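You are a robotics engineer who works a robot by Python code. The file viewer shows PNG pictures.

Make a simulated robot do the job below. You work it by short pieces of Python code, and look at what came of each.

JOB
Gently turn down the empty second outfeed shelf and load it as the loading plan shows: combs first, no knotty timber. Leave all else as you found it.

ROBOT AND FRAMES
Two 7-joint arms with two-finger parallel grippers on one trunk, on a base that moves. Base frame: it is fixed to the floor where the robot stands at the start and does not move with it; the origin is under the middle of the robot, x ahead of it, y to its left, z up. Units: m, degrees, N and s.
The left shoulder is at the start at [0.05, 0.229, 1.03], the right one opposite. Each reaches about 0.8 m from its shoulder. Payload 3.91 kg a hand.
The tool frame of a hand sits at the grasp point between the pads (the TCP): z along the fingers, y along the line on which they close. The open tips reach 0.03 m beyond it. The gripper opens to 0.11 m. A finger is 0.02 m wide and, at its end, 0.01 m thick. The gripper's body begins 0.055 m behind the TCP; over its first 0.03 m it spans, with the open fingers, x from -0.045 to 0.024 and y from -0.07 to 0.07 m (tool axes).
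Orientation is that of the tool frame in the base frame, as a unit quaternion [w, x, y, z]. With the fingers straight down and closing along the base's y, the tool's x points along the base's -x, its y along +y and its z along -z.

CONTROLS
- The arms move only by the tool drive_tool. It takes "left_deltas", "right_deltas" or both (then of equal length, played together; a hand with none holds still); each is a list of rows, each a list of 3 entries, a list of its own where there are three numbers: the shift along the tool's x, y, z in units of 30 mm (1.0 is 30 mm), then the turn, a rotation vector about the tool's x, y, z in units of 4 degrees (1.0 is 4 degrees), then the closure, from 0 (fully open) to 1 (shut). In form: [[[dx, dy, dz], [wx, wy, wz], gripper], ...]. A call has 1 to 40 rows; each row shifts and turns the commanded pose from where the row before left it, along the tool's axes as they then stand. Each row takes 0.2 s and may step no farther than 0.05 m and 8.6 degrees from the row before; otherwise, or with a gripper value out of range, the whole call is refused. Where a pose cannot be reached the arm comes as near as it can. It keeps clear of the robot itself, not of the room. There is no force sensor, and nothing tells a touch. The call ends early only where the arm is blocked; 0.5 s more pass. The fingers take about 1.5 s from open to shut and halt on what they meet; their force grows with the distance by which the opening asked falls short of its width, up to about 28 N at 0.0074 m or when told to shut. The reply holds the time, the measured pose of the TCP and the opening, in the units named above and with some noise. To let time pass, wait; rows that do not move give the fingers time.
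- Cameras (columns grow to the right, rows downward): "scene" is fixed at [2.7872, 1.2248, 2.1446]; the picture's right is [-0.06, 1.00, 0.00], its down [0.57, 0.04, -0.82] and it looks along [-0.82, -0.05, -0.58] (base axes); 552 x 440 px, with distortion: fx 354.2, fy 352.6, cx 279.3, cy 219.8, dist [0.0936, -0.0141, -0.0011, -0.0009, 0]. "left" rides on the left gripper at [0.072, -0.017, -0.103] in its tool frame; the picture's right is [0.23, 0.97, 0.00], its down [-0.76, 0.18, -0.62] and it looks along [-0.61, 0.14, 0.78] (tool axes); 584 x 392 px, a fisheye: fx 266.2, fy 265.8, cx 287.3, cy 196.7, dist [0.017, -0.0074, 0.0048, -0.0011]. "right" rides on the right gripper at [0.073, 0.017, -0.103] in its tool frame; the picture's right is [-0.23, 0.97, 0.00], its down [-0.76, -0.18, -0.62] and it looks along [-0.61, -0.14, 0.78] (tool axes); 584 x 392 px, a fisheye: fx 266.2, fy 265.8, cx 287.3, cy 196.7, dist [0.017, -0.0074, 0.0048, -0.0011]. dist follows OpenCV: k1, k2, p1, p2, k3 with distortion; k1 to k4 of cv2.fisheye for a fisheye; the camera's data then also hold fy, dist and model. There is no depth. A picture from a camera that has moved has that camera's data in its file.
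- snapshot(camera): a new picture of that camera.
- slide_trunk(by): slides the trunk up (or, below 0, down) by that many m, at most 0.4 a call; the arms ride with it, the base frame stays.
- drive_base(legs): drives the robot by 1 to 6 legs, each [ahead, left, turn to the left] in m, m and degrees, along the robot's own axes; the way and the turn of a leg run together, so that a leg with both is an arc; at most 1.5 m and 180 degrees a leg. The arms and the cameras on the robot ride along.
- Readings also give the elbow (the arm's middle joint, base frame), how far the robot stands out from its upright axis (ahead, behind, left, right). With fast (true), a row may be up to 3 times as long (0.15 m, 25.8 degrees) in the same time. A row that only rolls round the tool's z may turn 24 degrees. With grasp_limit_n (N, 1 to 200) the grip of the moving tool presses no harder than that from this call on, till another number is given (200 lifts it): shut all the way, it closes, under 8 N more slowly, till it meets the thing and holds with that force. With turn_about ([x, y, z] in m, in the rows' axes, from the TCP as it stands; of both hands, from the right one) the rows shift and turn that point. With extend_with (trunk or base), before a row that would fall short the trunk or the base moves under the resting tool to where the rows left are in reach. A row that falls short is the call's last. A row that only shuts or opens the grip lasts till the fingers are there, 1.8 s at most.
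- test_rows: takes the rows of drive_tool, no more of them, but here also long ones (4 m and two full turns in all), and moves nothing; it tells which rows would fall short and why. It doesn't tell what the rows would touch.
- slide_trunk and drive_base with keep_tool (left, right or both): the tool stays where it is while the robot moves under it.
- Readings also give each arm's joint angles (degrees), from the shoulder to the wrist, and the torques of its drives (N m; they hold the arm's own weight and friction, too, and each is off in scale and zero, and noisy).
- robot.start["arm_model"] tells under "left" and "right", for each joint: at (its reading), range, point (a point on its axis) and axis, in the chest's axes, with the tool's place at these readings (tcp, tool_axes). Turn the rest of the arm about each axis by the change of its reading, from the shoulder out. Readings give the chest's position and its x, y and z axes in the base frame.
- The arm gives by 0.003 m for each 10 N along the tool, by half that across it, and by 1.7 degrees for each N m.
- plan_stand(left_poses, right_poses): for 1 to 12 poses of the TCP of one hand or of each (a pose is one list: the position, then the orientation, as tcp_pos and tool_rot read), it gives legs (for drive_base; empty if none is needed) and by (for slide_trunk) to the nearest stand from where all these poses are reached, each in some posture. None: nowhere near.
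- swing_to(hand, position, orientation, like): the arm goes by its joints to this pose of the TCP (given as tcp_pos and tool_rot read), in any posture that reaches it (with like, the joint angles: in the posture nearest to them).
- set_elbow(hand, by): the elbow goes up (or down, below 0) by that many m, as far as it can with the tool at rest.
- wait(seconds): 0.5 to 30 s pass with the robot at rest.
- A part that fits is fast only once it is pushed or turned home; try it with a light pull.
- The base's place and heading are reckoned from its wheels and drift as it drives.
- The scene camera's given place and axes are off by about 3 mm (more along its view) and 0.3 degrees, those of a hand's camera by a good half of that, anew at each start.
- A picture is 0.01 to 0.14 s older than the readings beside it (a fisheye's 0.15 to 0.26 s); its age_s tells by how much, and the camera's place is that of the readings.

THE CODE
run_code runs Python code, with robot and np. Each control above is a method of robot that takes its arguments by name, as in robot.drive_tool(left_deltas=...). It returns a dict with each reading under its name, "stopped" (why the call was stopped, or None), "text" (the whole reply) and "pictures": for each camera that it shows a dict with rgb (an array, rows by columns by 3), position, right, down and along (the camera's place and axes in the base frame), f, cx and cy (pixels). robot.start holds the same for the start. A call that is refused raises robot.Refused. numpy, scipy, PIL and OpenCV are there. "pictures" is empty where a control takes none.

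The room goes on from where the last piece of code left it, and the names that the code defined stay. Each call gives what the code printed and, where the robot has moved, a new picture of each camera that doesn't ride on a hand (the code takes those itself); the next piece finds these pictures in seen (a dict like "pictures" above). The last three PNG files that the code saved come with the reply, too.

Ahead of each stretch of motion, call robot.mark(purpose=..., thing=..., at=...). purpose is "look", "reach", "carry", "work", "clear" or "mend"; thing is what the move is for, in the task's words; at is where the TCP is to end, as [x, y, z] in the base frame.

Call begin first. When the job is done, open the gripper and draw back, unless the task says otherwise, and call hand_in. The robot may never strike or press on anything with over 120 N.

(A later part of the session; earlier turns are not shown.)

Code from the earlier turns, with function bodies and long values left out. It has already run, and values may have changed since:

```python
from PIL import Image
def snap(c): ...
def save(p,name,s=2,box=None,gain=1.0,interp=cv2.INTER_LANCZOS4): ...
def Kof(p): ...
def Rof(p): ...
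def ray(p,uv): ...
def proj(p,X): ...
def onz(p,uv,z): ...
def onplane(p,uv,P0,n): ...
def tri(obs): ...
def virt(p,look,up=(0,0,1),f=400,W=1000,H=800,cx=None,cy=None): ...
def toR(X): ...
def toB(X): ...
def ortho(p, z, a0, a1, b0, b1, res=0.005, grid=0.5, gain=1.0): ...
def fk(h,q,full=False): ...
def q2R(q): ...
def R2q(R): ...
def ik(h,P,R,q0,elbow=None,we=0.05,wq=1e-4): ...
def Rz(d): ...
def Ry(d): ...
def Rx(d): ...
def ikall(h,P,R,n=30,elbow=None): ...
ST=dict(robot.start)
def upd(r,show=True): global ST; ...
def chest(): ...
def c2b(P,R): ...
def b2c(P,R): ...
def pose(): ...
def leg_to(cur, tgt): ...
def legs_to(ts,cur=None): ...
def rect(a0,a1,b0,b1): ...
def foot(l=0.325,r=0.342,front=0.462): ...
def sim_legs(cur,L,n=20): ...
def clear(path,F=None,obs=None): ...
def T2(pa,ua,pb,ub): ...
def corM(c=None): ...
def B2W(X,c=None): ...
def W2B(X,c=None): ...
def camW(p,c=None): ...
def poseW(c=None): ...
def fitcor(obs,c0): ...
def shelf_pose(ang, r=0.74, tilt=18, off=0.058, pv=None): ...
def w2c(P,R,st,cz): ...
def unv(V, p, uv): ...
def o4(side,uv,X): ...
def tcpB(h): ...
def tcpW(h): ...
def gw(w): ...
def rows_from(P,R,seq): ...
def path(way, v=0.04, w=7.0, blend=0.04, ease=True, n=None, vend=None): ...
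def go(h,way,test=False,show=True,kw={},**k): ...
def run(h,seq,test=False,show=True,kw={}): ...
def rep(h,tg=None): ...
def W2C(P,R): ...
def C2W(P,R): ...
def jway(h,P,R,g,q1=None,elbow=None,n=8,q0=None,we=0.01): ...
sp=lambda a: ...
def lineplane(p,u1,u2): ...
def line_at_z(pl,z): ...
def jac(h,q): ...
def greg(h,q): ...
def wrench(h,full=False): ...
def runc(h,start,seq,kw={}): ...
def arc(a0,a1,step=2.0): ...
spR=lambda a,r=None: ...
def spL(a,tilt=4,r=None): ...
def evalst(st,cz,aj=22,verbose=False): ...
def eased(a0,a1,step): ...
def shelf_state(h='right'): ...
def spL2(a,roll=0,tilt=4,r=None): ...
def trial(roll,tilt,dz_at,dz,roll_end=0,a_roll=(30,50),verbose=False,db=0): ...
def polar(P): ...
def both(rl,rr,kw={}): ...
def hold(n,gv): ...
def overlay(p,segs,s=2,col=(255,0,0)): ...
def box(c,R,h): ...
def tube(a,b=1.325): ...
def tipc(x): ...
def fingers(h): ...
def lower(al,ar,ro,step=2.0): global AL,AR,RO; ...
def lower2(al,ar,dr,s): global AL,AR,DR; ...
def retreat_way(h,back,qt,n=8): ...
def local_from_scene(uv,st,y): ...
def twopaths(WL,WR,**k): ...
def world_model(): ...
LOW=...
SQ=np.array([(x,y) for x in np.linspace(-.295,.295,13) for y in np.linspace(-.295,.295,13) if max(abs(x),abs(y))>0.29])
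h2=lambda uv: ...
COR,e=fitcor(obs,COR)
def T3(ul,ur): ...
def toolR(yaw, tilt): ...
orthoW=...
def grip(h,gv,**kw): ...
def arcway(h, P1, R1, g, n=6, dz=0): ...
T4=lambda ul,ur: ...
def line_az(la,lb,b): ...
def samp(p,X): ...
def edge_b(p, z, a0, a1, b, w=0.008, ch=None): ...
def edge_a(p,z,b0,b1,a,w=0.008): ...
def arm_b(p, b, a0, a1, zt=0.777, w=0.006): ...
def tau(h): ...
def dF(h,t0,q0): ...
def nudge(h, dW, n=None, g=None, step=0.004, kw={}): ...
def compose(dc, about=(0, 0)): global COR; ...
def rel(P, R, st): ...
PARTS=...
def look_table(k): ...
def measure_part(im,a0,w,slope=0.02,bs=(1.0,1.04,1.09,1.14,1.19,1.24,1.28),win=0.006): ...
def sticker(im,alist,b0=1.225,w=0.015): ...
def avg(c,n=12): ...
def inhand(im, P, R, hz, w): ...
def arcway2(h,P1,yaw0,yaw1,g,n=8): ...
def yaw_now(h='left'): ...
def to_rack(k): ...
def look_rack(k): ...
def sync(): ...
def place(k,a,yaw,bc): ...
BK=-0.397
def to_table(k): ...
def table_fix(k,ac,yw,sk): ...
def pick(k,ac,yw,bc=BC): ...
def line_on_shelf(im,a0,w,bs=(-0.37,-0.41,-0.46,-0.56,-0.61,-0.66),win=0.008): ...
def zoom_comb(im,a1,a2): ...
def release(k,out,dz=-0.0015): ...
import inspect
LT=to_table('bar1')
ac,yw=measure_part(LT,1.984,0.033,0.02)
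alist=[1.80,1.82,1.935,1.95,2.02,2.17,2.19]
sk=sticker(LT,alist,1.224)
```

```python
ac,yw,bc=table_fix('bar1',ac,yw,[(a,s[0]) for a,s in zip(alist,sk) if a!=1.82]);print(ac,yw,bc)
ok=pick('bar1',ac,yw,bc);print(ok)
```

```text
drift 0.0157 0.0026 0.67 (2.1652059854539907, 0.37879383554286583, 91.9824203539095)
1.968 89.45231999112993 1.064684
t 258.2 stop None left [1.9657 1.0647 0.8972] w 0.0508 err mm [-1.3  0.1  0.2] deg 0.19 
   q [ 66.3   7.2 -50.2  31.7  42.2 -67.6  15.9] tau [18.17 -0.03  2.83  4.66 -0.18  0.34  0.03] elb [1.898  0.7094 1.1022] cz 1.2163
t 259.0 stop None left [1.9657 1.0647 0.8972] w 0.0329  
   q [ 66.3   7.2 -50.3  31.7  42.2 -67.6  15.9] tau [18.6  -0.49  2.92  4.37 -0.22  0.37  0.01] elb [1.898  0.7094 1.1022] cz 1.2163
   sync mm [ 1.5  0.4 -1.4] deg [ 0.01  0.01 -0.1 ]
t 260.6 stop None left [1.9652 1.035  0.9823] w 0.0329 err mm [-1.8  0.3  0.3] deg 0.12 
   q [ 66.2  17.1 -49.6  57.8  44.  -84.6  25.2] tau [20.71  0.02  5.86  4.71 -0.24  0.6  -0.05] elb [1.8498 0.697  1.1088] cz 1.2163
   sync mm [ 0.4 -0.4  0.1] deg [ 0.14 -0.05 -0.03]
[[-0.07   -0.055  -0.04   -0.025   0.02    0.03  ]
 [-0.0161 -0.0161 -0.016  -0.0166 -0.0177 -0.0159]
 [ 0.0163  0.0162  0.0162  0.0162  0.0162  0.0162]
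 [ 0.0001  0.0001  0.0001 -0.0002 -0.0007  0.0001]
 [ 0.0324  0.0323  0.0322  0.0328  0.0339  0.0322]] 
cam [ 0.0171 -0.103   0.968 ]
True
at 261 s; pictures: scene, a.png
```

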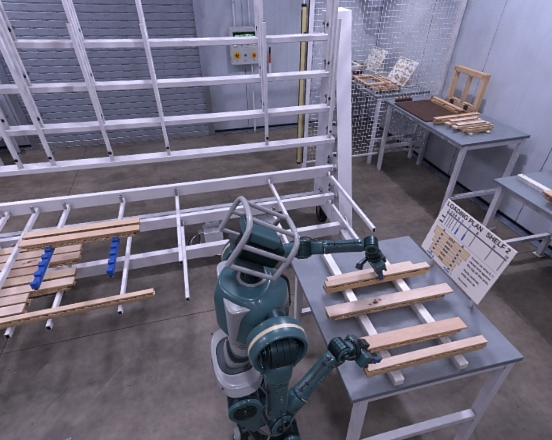

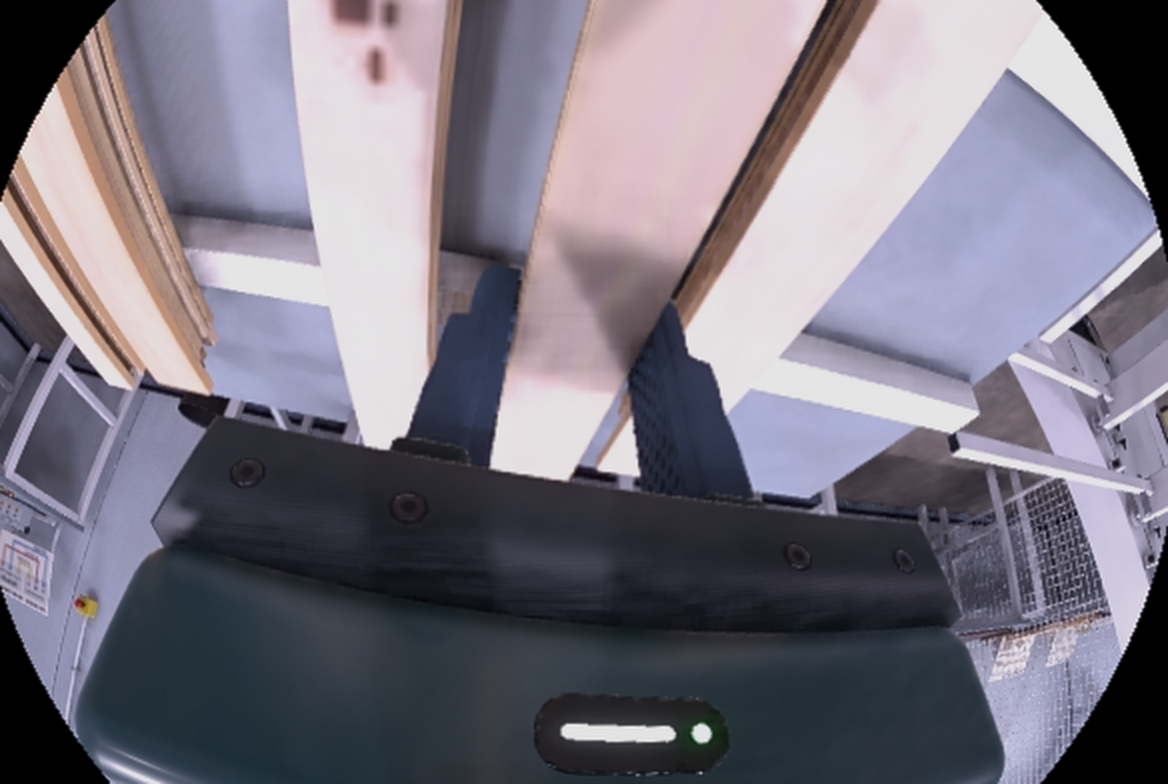

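```python
LR=to_rack('bar1')
```

```text
[[-0.343  0.426 33.023]] {'rail': 0.037}
None (1.881240325794172, -0.07073401023975534, 125.3546534978742)
24 rows: every row is in reach
t 270.1 stop None left [ 1.2606 -0.3844  0.9348] w 0.0329 err mm [ 1.6 -2.4 -0.2] deg 0.19 
   q [  9.4 119.  -73.9  93.7 107.9 -43.2 122.9] tau [ 1.15 14.31  3.36 -3.1  -0.43 -0.32  0.07] elb [ 1.4448 -0.3366  1.349 ] cz 1.2166
[ 1.2438 -0.282   1.008 ]
at 270 s; pictures: scene, a.png, b.png
```

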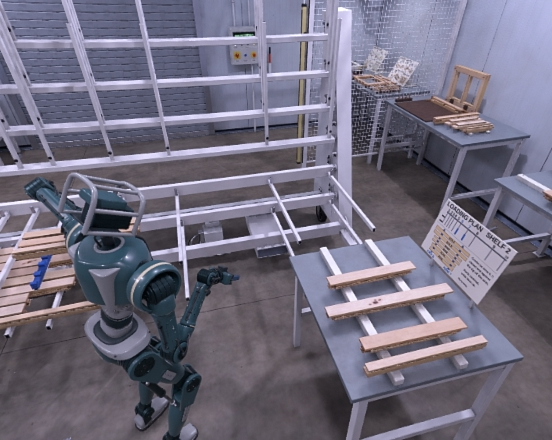

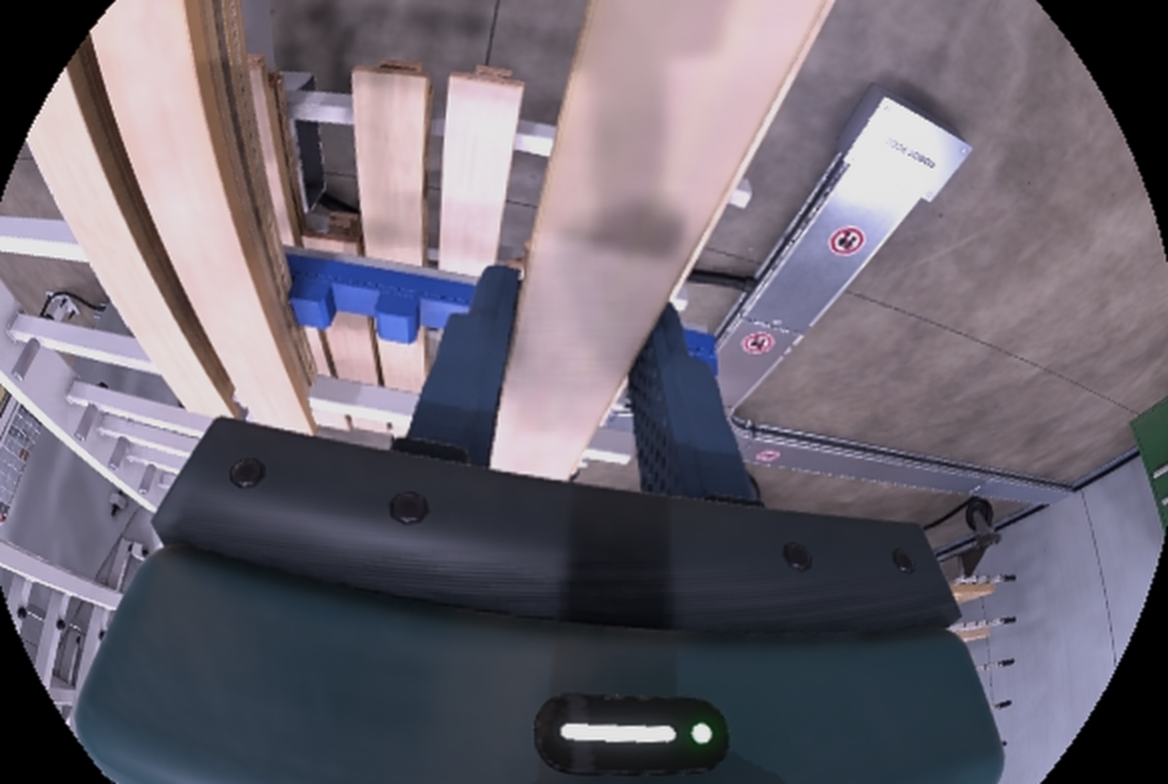

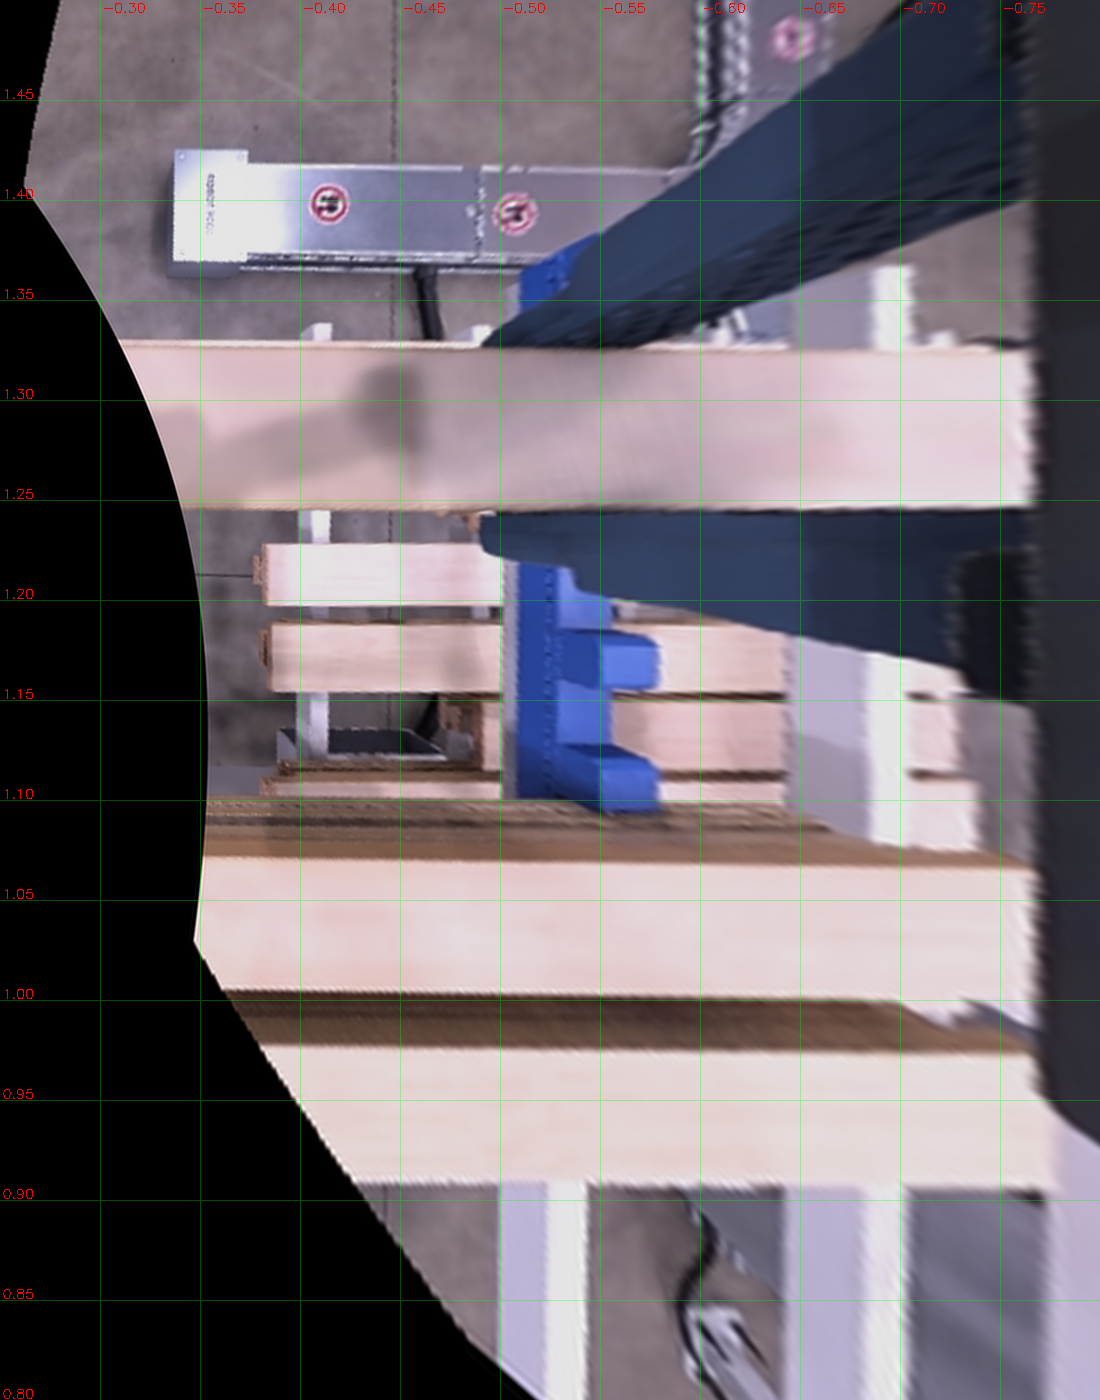

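```python
s2=line_on_shelf(LR,1.068,0.056,bs=(-0.38,-0.41,-0.46,-0.5,-0.56,-0.61,-0.66))
s1=line_on_shelf(LR,0.988,0.056,bs=(-0.41,-0.46,-0.5,-0.56,-0.61,-0.66))
zoom_comb(LR,1.14,1.33);print(camW(LR)['position'])
```

```text
[[-0.38   -0.41   -0.46   -0.5    -0.56   -0.61   -0.66  ]
 [ 1.04    1.0395  1.0388  1.0382  1.0372  1.0363  1.0322]
 [ 1.0965  1.096   1.0951  1.0947  1.094   1.0932  1.0997]
 [ 0.0565  0.0564  0.0564  0.0566  0.0568  0.0568  0.0676]
 [ 1.0683  1.0678  1.067   1.0665  1.0656  1.0648  1.066 ]]
line a 1.0680 yaw -0.86
[[-0.41   -0.46   -0.5    -0.56   -0.61   -0.66  ]
 [ 0.9579  0.9575  0.9571  0.9562  0.9564  0.9559]
 [ 1.0162  1.0154  1.0149  1.0143  1.0138  1.0132]
 [ 0.0583  0.058   0.0578  0.0581  0.0574  0.0573]
 [ 0.9871  0.9865  0.986   0.9852  0.9851  0.9846]]
line a 0.9871 yaw -0.56
0.8 6 [-0.5636 -0.5646 12.2     7.7   ]
0.86 6 [-0.5639 -0.5653 10.4     0.1   ]
0.9 6 [-0.5762 -0.5547  0.1     0.7   ]
[ 1.2438 -0.282   1.008 ]
at 270 s; pictures: a.png
```

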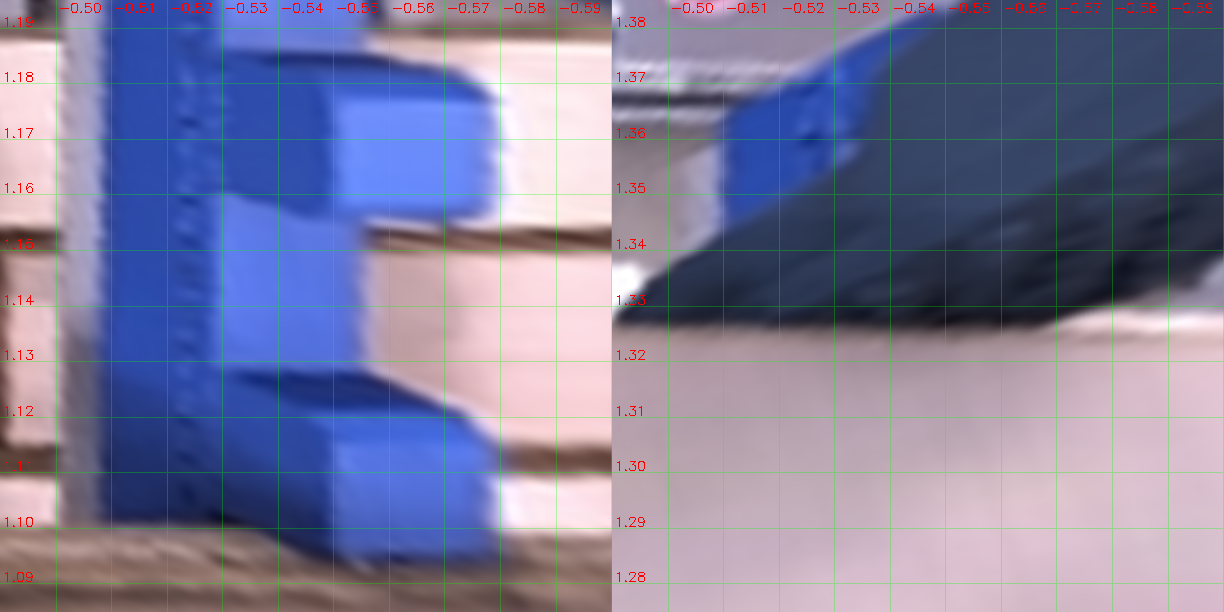

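```python
sync();place('bar1',1.1380,-0.7,-0.392)
```

```text
sync mm [ 0.2 -0.4  0.6] deg [-0.09 -0.01 -0.2 ]
t 272.4 stop None left [ 1.1375 -0.3874  0.8693] w 0.0329 err mm [-0.5  0.1 -1.5] deg 0.30 
   q [ 11.2  87.1 -50.9  46.5  95.  -64.  105.4] tau [ 4.35 17.37  4.39 -2.92 -0.5  -0.02 -0.03] elb [ 1.4019 -0.3284  1.1876] cz 1.2166
   sync mm [0.5 0.2 1. ] deg [-0.23  0.    0.02]
t 273.8 stop None left [ 1.1364 -0.3872  0.8434] w 0.0329 err mm [-1.6  0.3  1.6] deg 0.39 
   q [ 12.1  82.6 -50.4  42.1  92.8 -62.6 104.4] tau [ 3.77 14.44  3.66 -2.02 -0.42  0.02 -0.02] elb [ 1.4043 -0.3229  1.1663] cz 1.2167
   F [ 2.  -0.6  5.7] M [ 0.38  0.34 -0.14]
   sync mm [0.7 0.8 0.1] deg [-0.11 -0.02 -0.06]
at 274 s; pictures: scene, a.png
```

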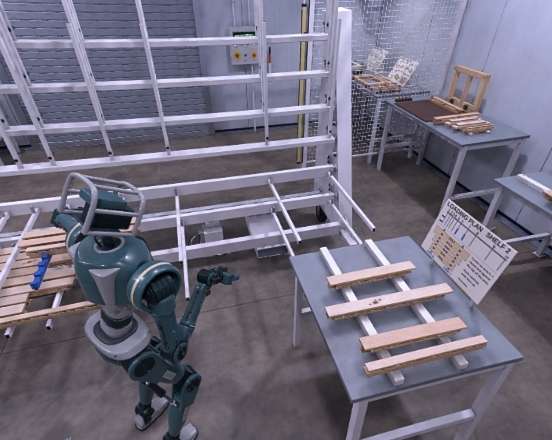

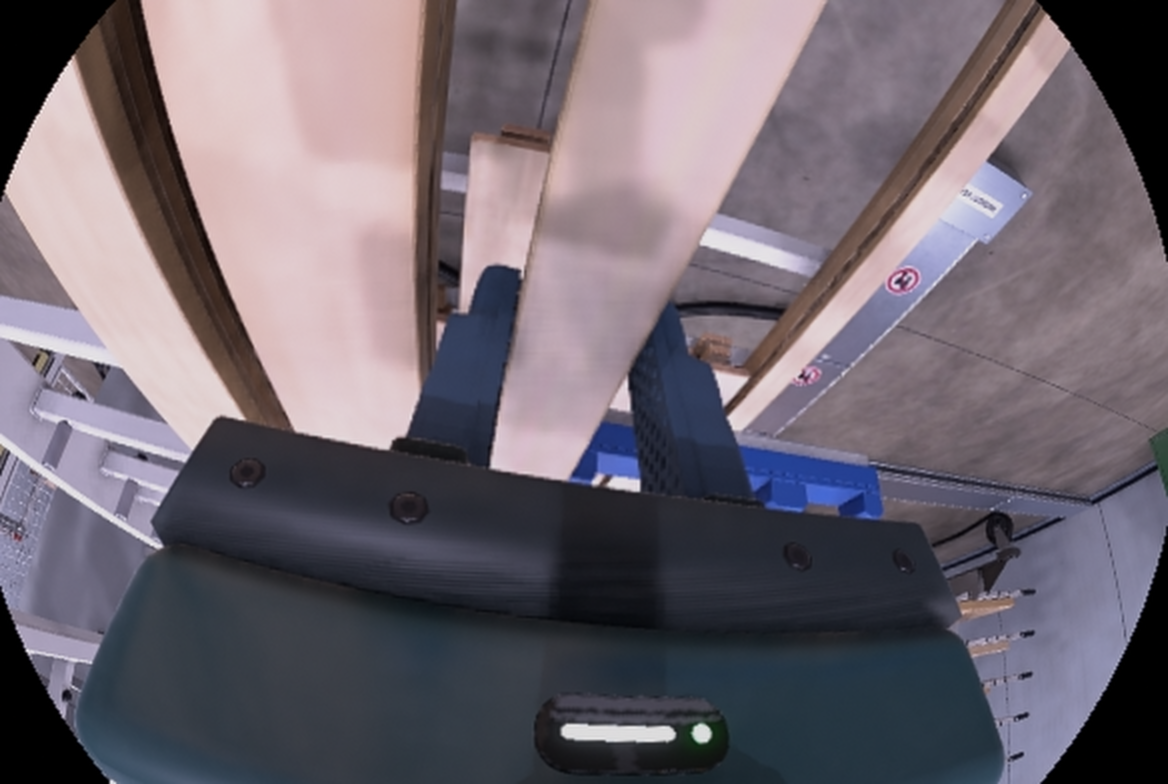

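```python
d=PARTS['bar1'];inhand(d['im2'],*tcpW('left'),d['hz'],ST['left_grip_width']);print(d['hz'])
release('bar1',[1.138+0.05,-0.235,0.96],dz=-0.001)
```

```text
[[-0.07   -0.055  -0.04   -0.025   0.02    0.03  ]
 [-0.0161 -0.016  -0.016  -0.0154 -0.016  -0.0149]
 [ 0.0192  0.0164  0.0167  0.0167  0.0162  0.0162]
 [ 0.0016  0.0002  0.0003  0.0007  0.0001  0.0006]
 [ 0.0354  0.0324  0.0327  0.0321  0.0322  0.0312]] 
cam [ 0.0171 -0.103   0.968 ]
0.00884361290868596
t 274.2 stop None left [ 1.1363 -0.3872  0.8434] w 0.0329  
   q [ 12.3  82.4 -50.3  41.7  92.6 -62.8 104.1] tau [ 3.39 12.95  3.36 -1.45 -0.25  0.04 -0.02] elb [ 1.4039 -0.3176  1.1656] cz 1.2166
   F [ 0.1 -0.9  7.7] M [ 0.39  0.02 -0.02]
t 274.9 stop None left [ 1.1381 -0.386   0.8409] w 0.0417  
   q [ 12.4  81.9 -50.3  41.3  92.3 -62.7 104. ] tau [ 3.08 15.92  3.26 -1.69 -0.36  0.12  0.06] elb [ 1.4001 -0.3197  1.1628] cz 1.2165
   sync mm [-0.3 -1.4 -0.2] deg [-0.14  0.   -0.11]
   left at [ 1.1378 -0.3874  0.8407]
t 277.1 stop None left [ 1.1876 -0.2357  0.9597] w 0.0599 err mm [-0.4 -0.7 -0.3] deg 0.26 
   q [ 10.9 103.3 -41.1  87.9  87.3 -72.  124.8] tau [ 5.36 13.18  5.35 -1.23 -0.22 -0.02 -0.04] elb [ 1.4156 -0.3385  1.2766] cz 1.2165
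[ 1.1987 -0.1294  1.0329]
at 277 s; pictures: scene, a.png, b.png
```

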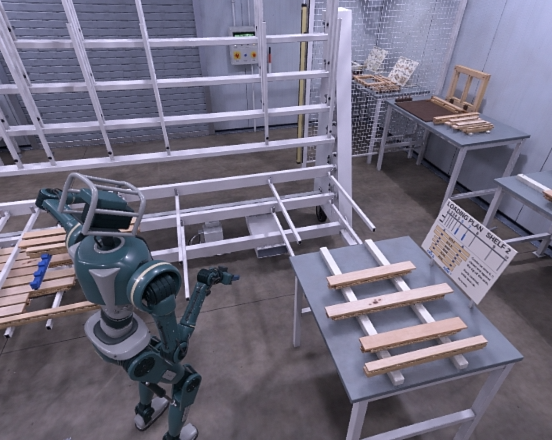

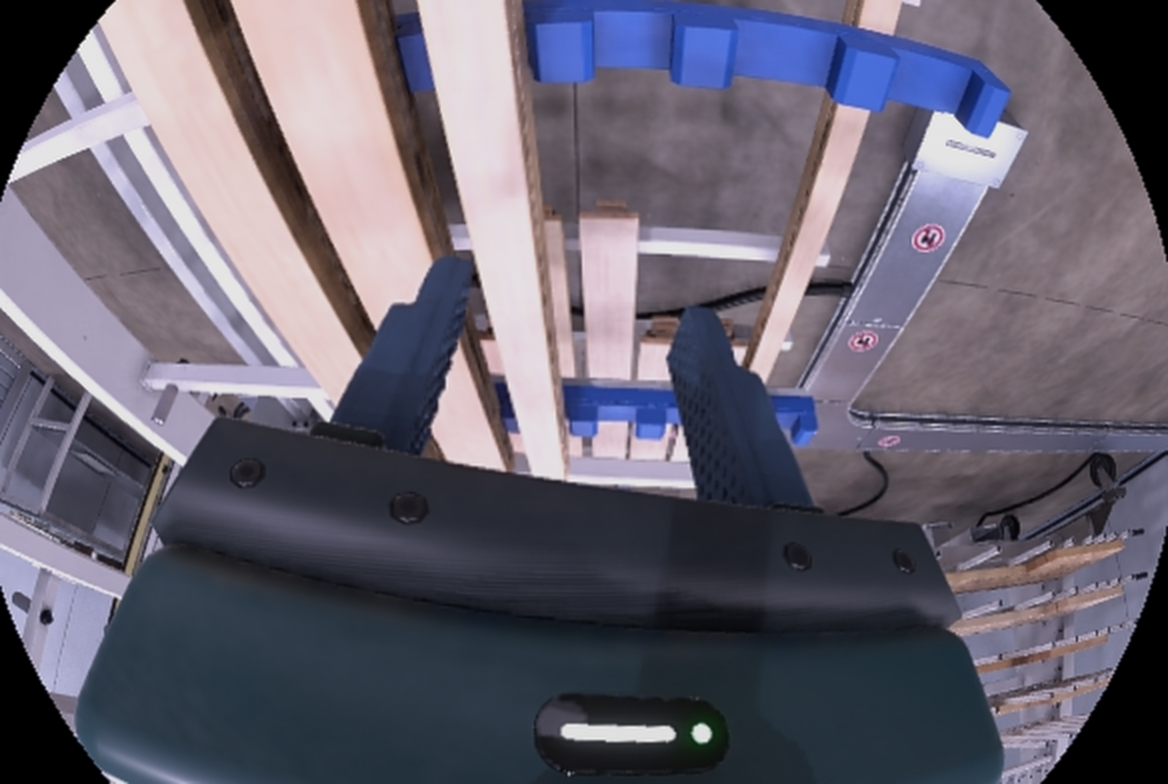

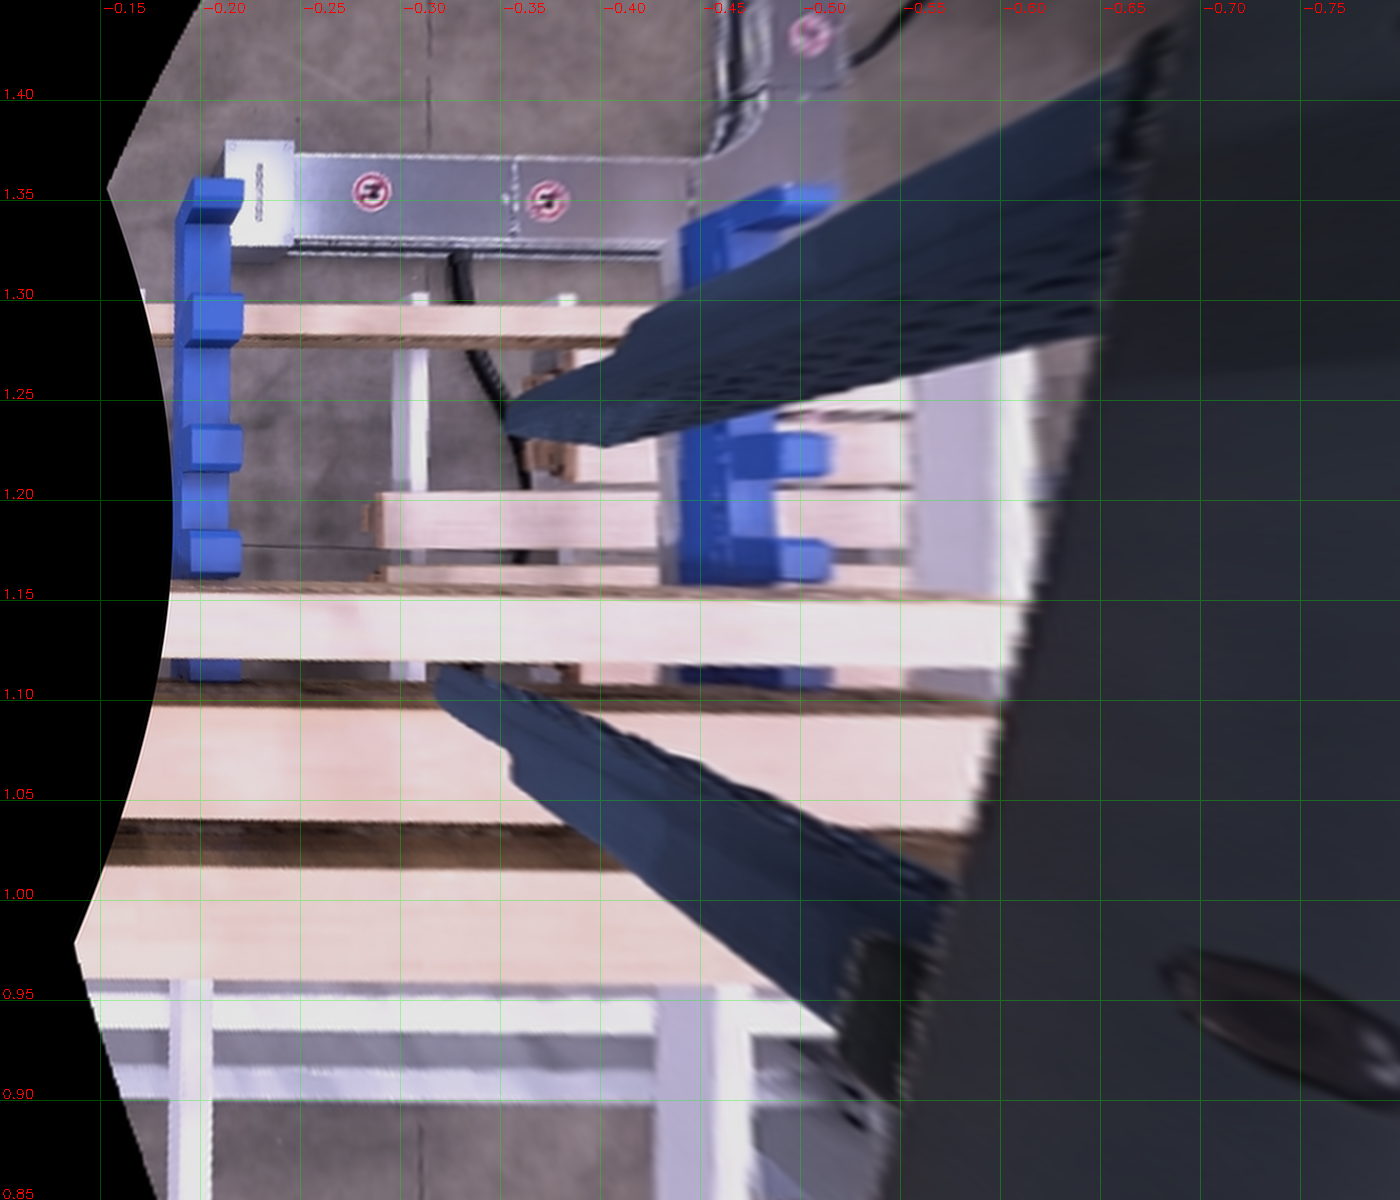

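```python
im=PARTS['bar1']['im3']
line_on_shelf(im,1.137,0.0325,bs=(-0.21,-0.25,-0.3,-0.4,-0.46,-0.55),win=0.004)
line_on_shelf(im,1.068,0.056,bs=(-0.21,-0.25,-0.3),win=0.004)
p=camW(im);Image.fromarray(orthoW(p,0.804,1.09,1.40,-0.28,-0.17,0.0003,0.01)).save('a.png')
```

```text
[[-0.21   -0.25   -0.3    -0.4    -0.46   -0.55  ]
 [ 1.1209  1.1204  1.1198  1.119   1.1177  1.1171]
 [ 1.1537  1.1532  1.1524  1.1512  1.1503  1.1495]
 [ 0.0328  0.0329  0.0326  0.0322  0.0327  0.0324]
 [ 1.1373  1.1368  1.1361  1.1351  1.134   1.1333]]
line a 1.1350 yaw -0.69
[[-0.21   -0.25   -0.3   ]
 [ 1.0405  1.04    1.0393]
 [ 1.0967  1.0961  1.0955]
 [ 0.0562  0.0561  0.0562]
 [ 1.0686  1.068   1.0674]]
line a 1.0661 yaw -0.77
at 277 s; pictures: a.png
```

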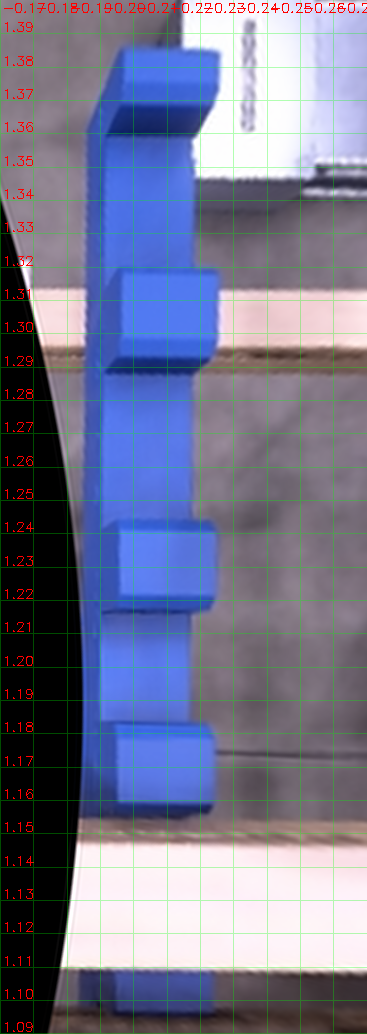

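```python
LT=to_table('bar2')
```

```text
21 rows: every row is in reach
t 281.8 stop None left [1.3698 0.3726 0.9896] w 0.0599 err mm [ 0.2 -0.1  3.3] deg 0.40 
   q [ 67.1  16.6 -51.5  59.7  45.  -85.4  27.9] tau [17.63 -0.25  5.24  4.23 -0.26  0.52  0.06] elb [1.4421 0.0237 1.111 ] cz 1.2157
[[  0.227  -0.761 -33.363]] {'l3': 0.07, 'l4': 0.376, 'rail': 0.031}
None (2.515976534433227, 0.37750078921530505, 90.86096303530613)
t 289.0 stop None left [2.3466 1.0326 0.9903] w 0.0599  
   q [ 67.1  16.6 -51.5  59.7  45.  -85.3  28. ] tau [17.57 -0.09  4.98  4.03 -0.18  0.42  0.01] elb [2.2088 0.7042 1.1111] cz 1.216
   sync mm [-0.2 -0.5 -0. ] deg [ 0.15  0.03 -0.06]
[2.3599 0.9282 1.062 ]
at 289 s; pictures: scene, b.png
```

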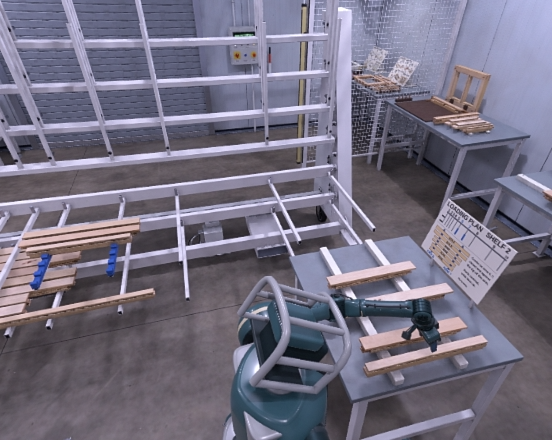

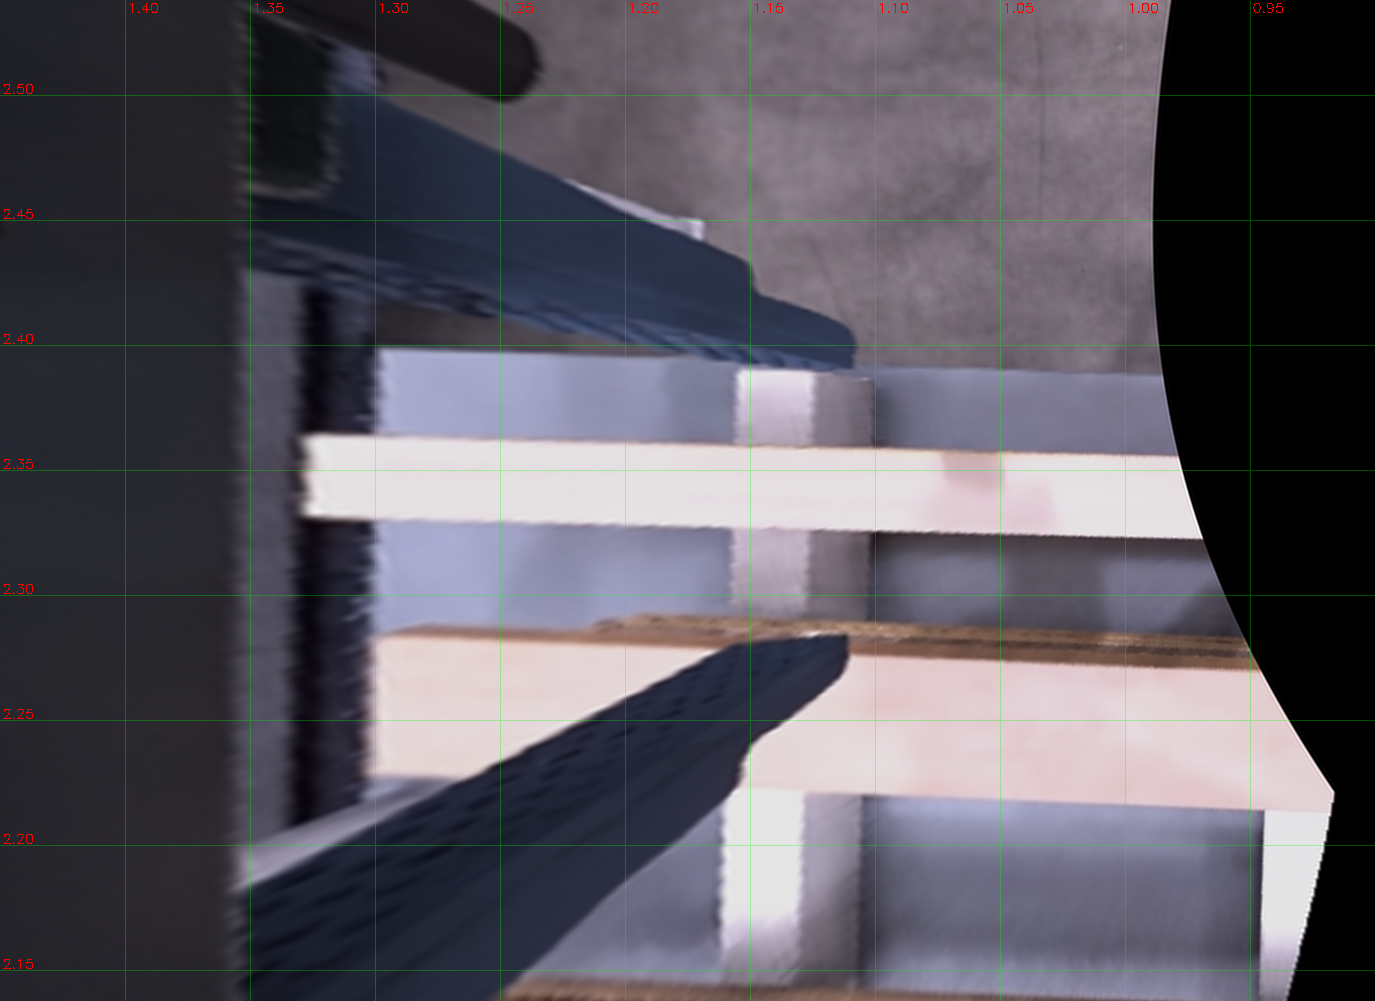

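```python
ac,yw=measure_part(LT,2.3415,0.033,0.025)
alist=[2.12,2.14,2.16,2.18,2.295,2.31,2.375,2.385]
sk=sticker(LT,alist,1.221);print(sk)
```

```text
width [0.0328 0.0326 0.0331 0.0321 0.0327 0.0325 0.0325] res [ 0.     -0.0001  0.0002  0.     -0.0001 -0.0001  0.0001] a 2.3414 yaw 88.60
[array([ 1.2273, 13.6888]), array([1.2265, 9.1239]), array([ 1.226 , 11.7464]), array([ 1.2227, 11.6624]), array([1.2219, 4.3877]), array([1.2209, 6.2945]), array([1.2195, 5.9323]), array([1.2188, 8.2085])]
at 289 s; pictures: none, as the robot has not moved
```

```python
ac,yw,bc=table_fix('bar2',ac,yw,[(a,s[0]) for a,s in zip(alist,sk) if a>2.17]);print(ac,yw,bc)
ok=pick('bar2',ac,yw,bc);print(ok)
```

```text
drift 0.0034 0.0013 0.66 (2.520522782571056, 0.3782820390366499, 91.51828180205214)
2.338 89.25239567458874 1.062094
t 290.7 stop None left [2.3365 1.0625 0.8969] w 0.0513 err mm [-0.5  0.4 -0.1] deg 0.20 
   q [ 66.    7.5 -52.1  34.3  42.7 -68.5  18.6] tau [18.09 -0.35  3.1   4.63 -0.23  0.39  0.04] elb [2.2573 0.707  1.0999] cz 1.216
t 291.5 stop None left [2.3366 1.0625 0.897 ] w 0.0327  
   q [ 66.    7.5 -52.1  34.3  42.7 -68.5  18.6] tau [18.2  -0.1   3.16  4.33 -0.17  0.38  0.  ] elb [2.2573 0.707  1.0999] cz 1.216
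   sync mm [ 0.6 -0.2  0.6] deg [ 0.05 -0.13 -0.13]
t 293.2 stop None left [2.3365 1.0326 0.9807] w 0.0327 err mm [-0.5  0.5 -1.3] deg 0.16 
   q [ 66.6  17.  -51.7  59.   44.9 -84.6  27.6] tau [19.89 -0.78  5.82  4.81 -0.4   0.74  0.04] elb [2.2083 0.7009 1.1069] cz 1.2137
   sync mm [ 0.1 -1.7 -1.2] deg [ 0.15  0.05 -0.05]
[[-0.07   -0.055  -0.04   -0.025   0.02    0.03  ]
 [-0.0166 -0.0166 -0.0166 -0.0168 -0.0167 -0.0164]
 [ 0.0163  0.0163  0.0165  0.0167  0.0163  0.0162]
 [-0.0002 -0.0001 -0.0001 -0.0001 -0.0002 -0.0001]
 [ 0.0329  0.0329  0.033   0.0334  0.033   0.0326]] 
cam [ 0.0172 -0.1031  0.9697]
True
at 293 s; pictures: scene, a.png
```

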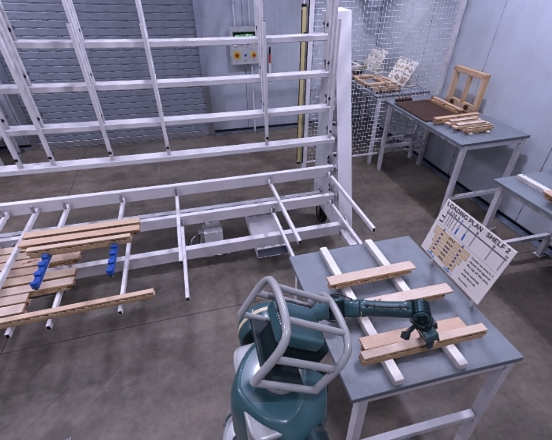

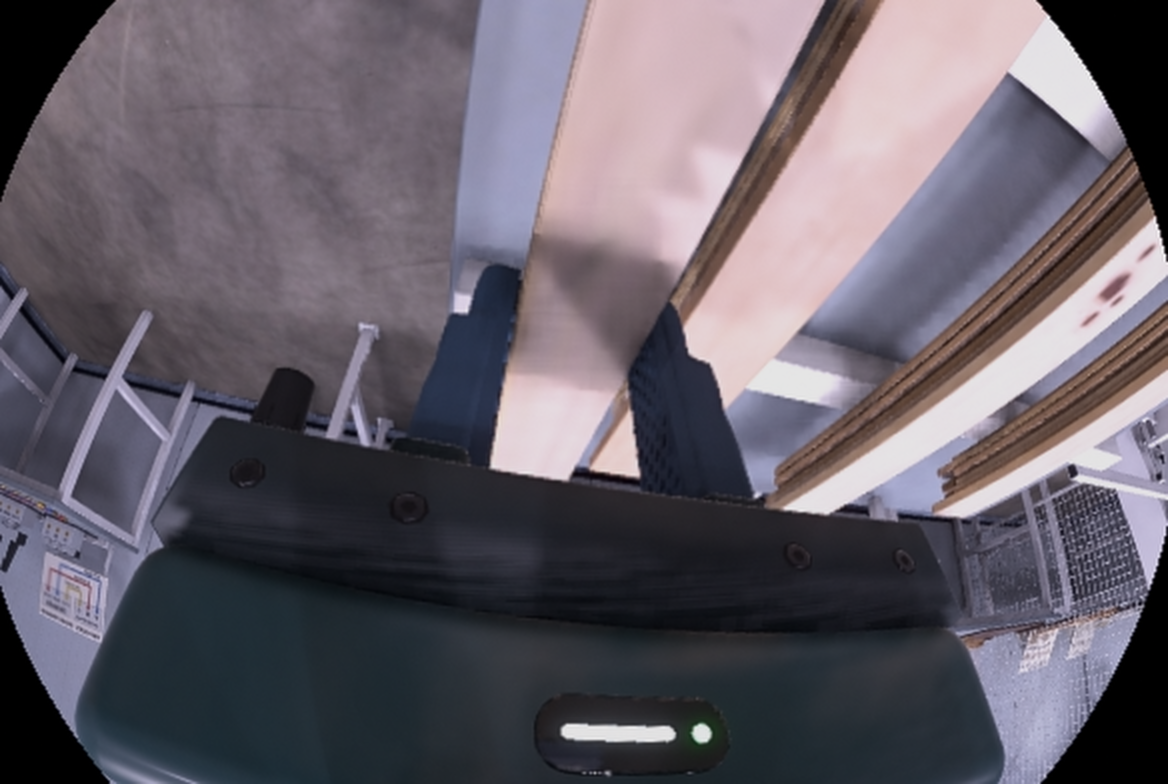

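```python
for k in ['bar2','rail1','rail2']:
    d=PARTS[k]
    for sr in [d['sr'],(d['sr'][0],-0.05,125),(d['sr'][0]-0.01,-0.04,125)]:
        L=legs_to([sr],d['st'])
        print(k,np.round(sr,3),clear(sim_legs(d['st'],L),SQ,{'rail':(1.84,2.08,-2.5,-0.495),'l3':LOW['l3'],'l4':LOW['l4']}))
```

```text
bar2 [  1.935  -0.075 125.   ] {'rail': 0.009, 'l3': 0.07, 'l4': 0.394}
bar2 [  1.935  -0.05  125.   ] {'rail': 0.034, 'l3': 0.07, 'l4': 0.387}
bar2 [  1.925  -0.04  125.   ] {'rail': 0.044, 'l3': 0.07, 'l4': 0.381}
rail1 [  2.005  -0.075 125.   ] {'rail': 0.009, 'l3': 0.045, 'l4': 0.132}
rail1 [  2.005  -0.05  125.   ] {'rail': 0.034, 'l3': 0.045, 'l4': 0.132}
rail1 [  1.995  -0.04  125.   ] {'rail': 0.044, 'l3': 0.045, 'l4': 0.132}
rail2 [  2.081  -0.075 125.   ] {'rail': 0.009, 'l3': 0.067, 'l4': 0.403}
rail2 [  2.081  -0.05  125.   ] {'rail': 0.034, 'l3': 0.067, 'l4': 0.399}
rail2 [  2.071  -0.04  125.   ] {'rail': 0.044, 'l3': 0.067, 'l4': 0.394}
at 293 s; pictures: none, as the robot has not moved
```

```python
for k in ['bar2','rail1','rail2']:
    d=PARTS[k];d['sr']=(d['sr'][0]-0.012,-0.052,125)
d=PARTS['bar2']
P1,R1=rel([d['slot']+0.11,BK+0.015,0.935],toolR(270,20),d['sr']);y1=np.degrees(np.arctan2(-R1[1,0],-R1[0,0]))%360
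WAY=arcway2('left',P1,yaw_now(),y1,1.0)
P2,R2=rel([d['slot']-0.012,BK+0.005,0.838],toolR(269.3,20),d['sr'])
r=go('left',WAY+[(P2+[0,0,0.07],R2,1.0),(P2,R2,1.0)],test=True);print(y1)
```

```text
30 rows: every row is in reach
236.51259506553816
at 293 s; pictures: scene
```

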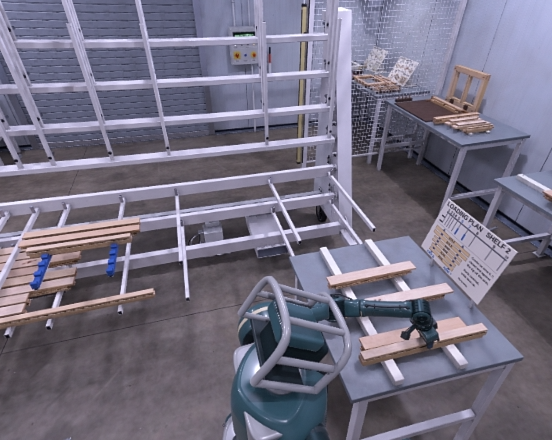

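```python
LR=to_rack('bar2')
```

```text
[[-0.225  0.711 33.487]] {'rail': 0.032}
None (1.9231680820115542, -0.04734203420106964, 124.06114299463528)
25 rows: every row is in reach
t 305.1 stop None left [ 1.3213 -0.3823  0.934 ] w 0.0327 err mm [ 0.8 -0.3 -1. ] deg 0.20 
   q [ 15.5 121.8 -83.9  96.2 107.4 -39.4 120.8] tau [-0.77 14.58  3.12 -3.09 -0.43 -0.32 -0.02] elb [ 1.4972 -0.3195  1.353 ] cz 1.2142
[ 1.3056 -0.2794  1.0052]
at 305 s; pictures: scene, a.png, b.png
```

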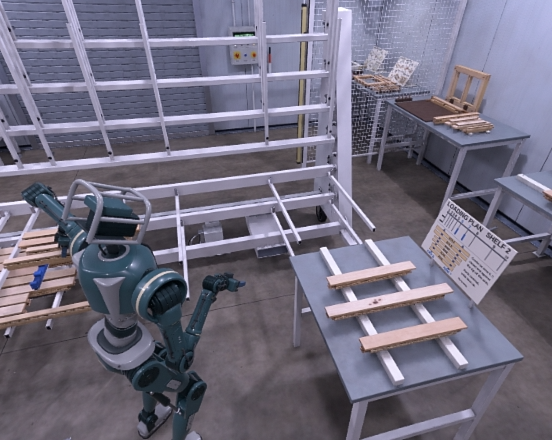

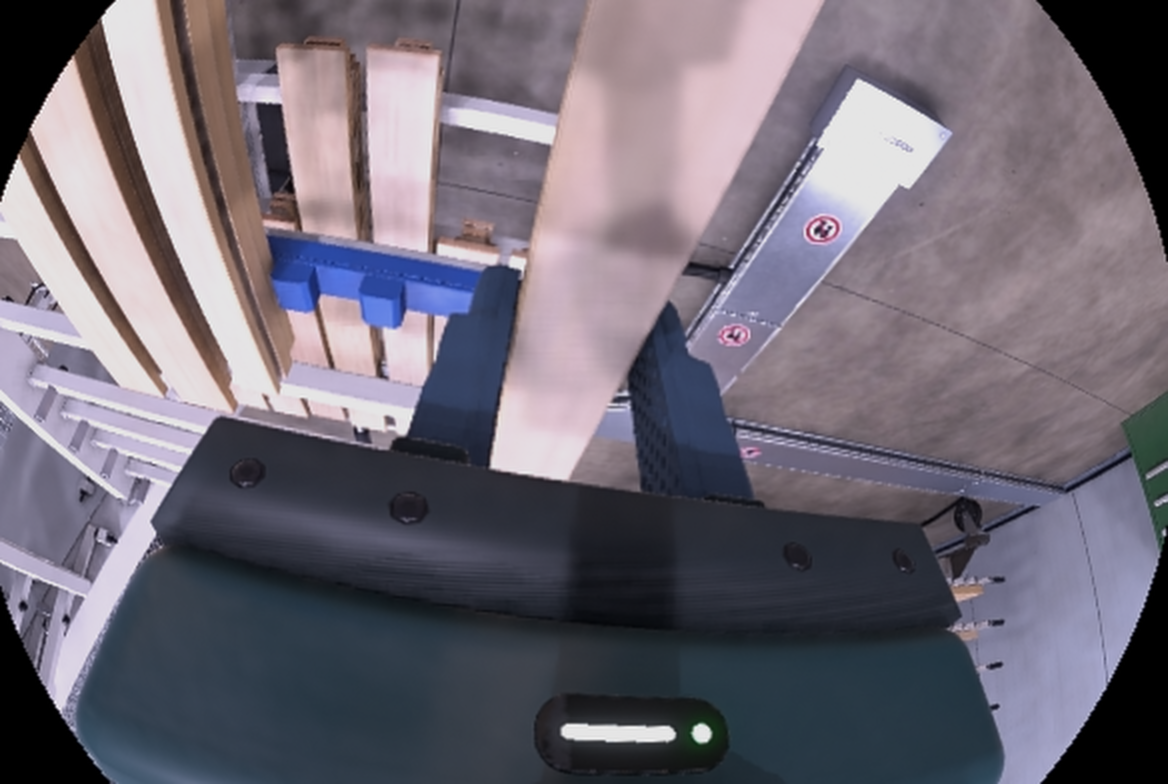

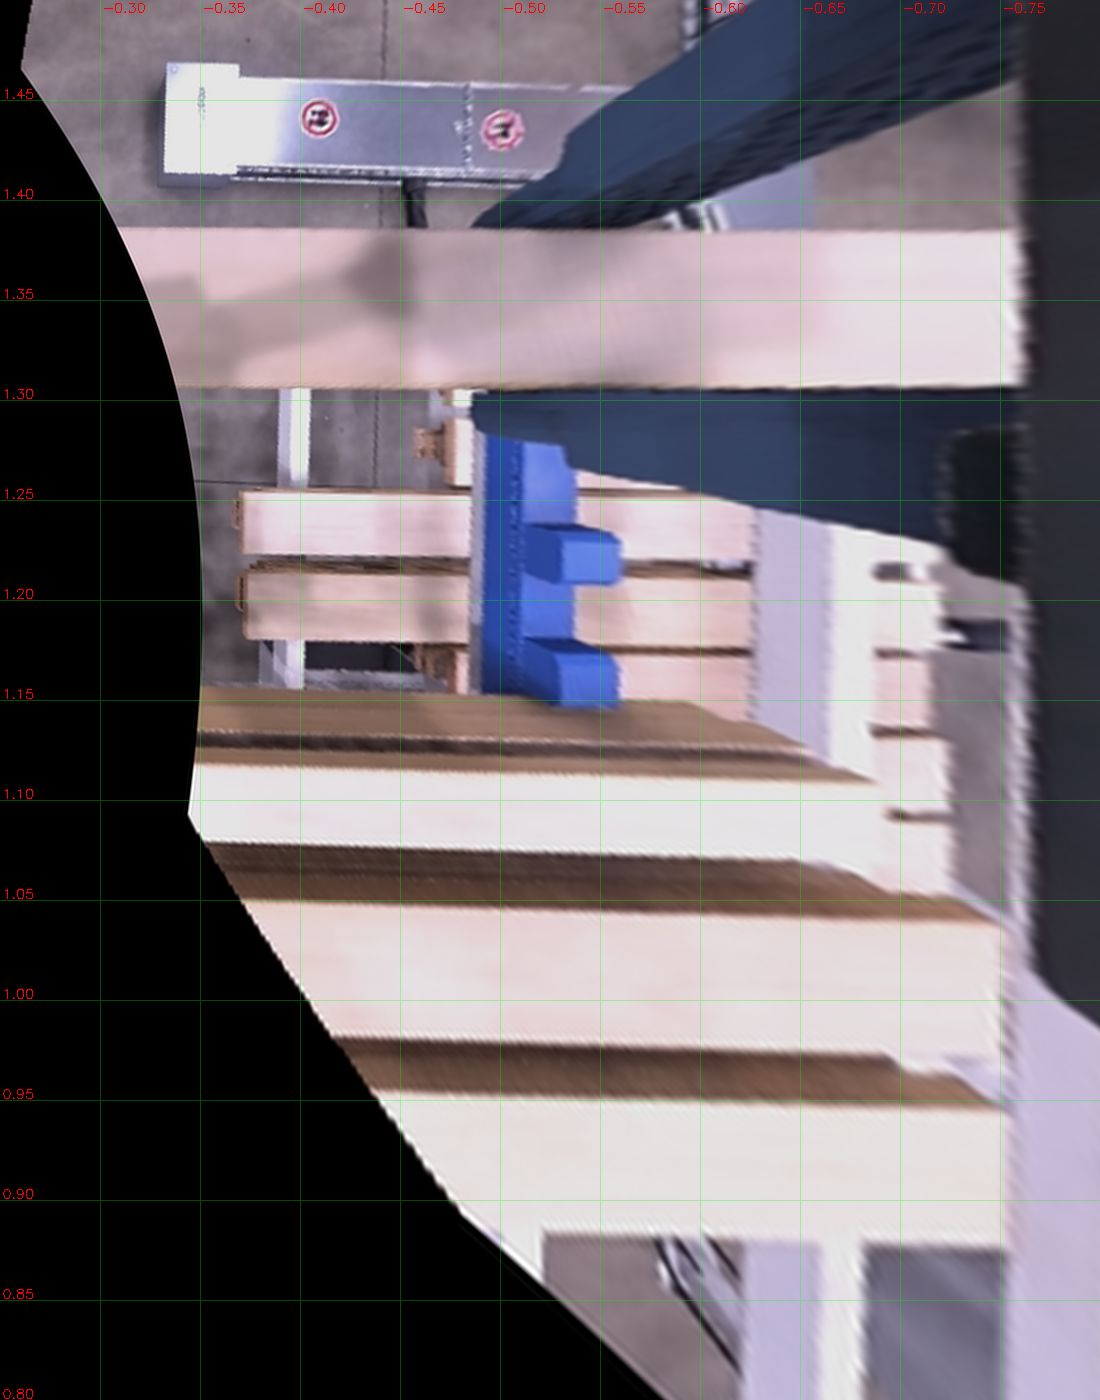

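```python
b1=line_on_shelf(LR,1.126,0.0327,bs=(-0.37,-0.41,-0.46,-0.5,-0.56,-0.6),win=0.006)
s2=line_on_shelf(LR,1.0566,0.056,bs=(-0.41,-0.46,-0.5,-0.56,-0.61))
zoom_comb(LR,1.20,1.25);print(camW(LR)['position'])
```

```text
[[-0.37   -0.41   -0.46   -0.5    -0.56   -0.6   ]
 [ 1.1123  1.111   1.1094  1.1082  1.1062  1.1046]
 [ 1.1452  1.1441  1.1426  1.1417  1.1399  1.1387]
 [ 0.0329  0.033   0.0332  0.0335  0.0337  0.0341]
 [ 1.1288  1.1275  1.126   1.1249  1.123   1.1216]]
line a 1.1280 yaw -1.76
[[-0.41   -0.46   -0.5    -0.56   -0.61  ]
 [ 1.0299  1.0282  1.0267  1.0247  1.0231]
 [ 1.0867  1.085   1.0837  1.082   1.0803]
 [ 0.0568  0.0568  0.057   0.0573  0.0572]
 [ 1.0583  1.0566  1.0552  1.0534  1.0517]]
line a 1.0587 yaw -1.88
0.8 6 [-0.555  -0.5539  2.3     0.1   ]
0.86 6 [-0.5676 -0.5633  0.      0.9   ]
0.9 6 [-0.5654 -0.5698  0.6     0.8   ]
[ 1.3056 -0.2794  1.0052]
at 305 s; pictures: a.png
```

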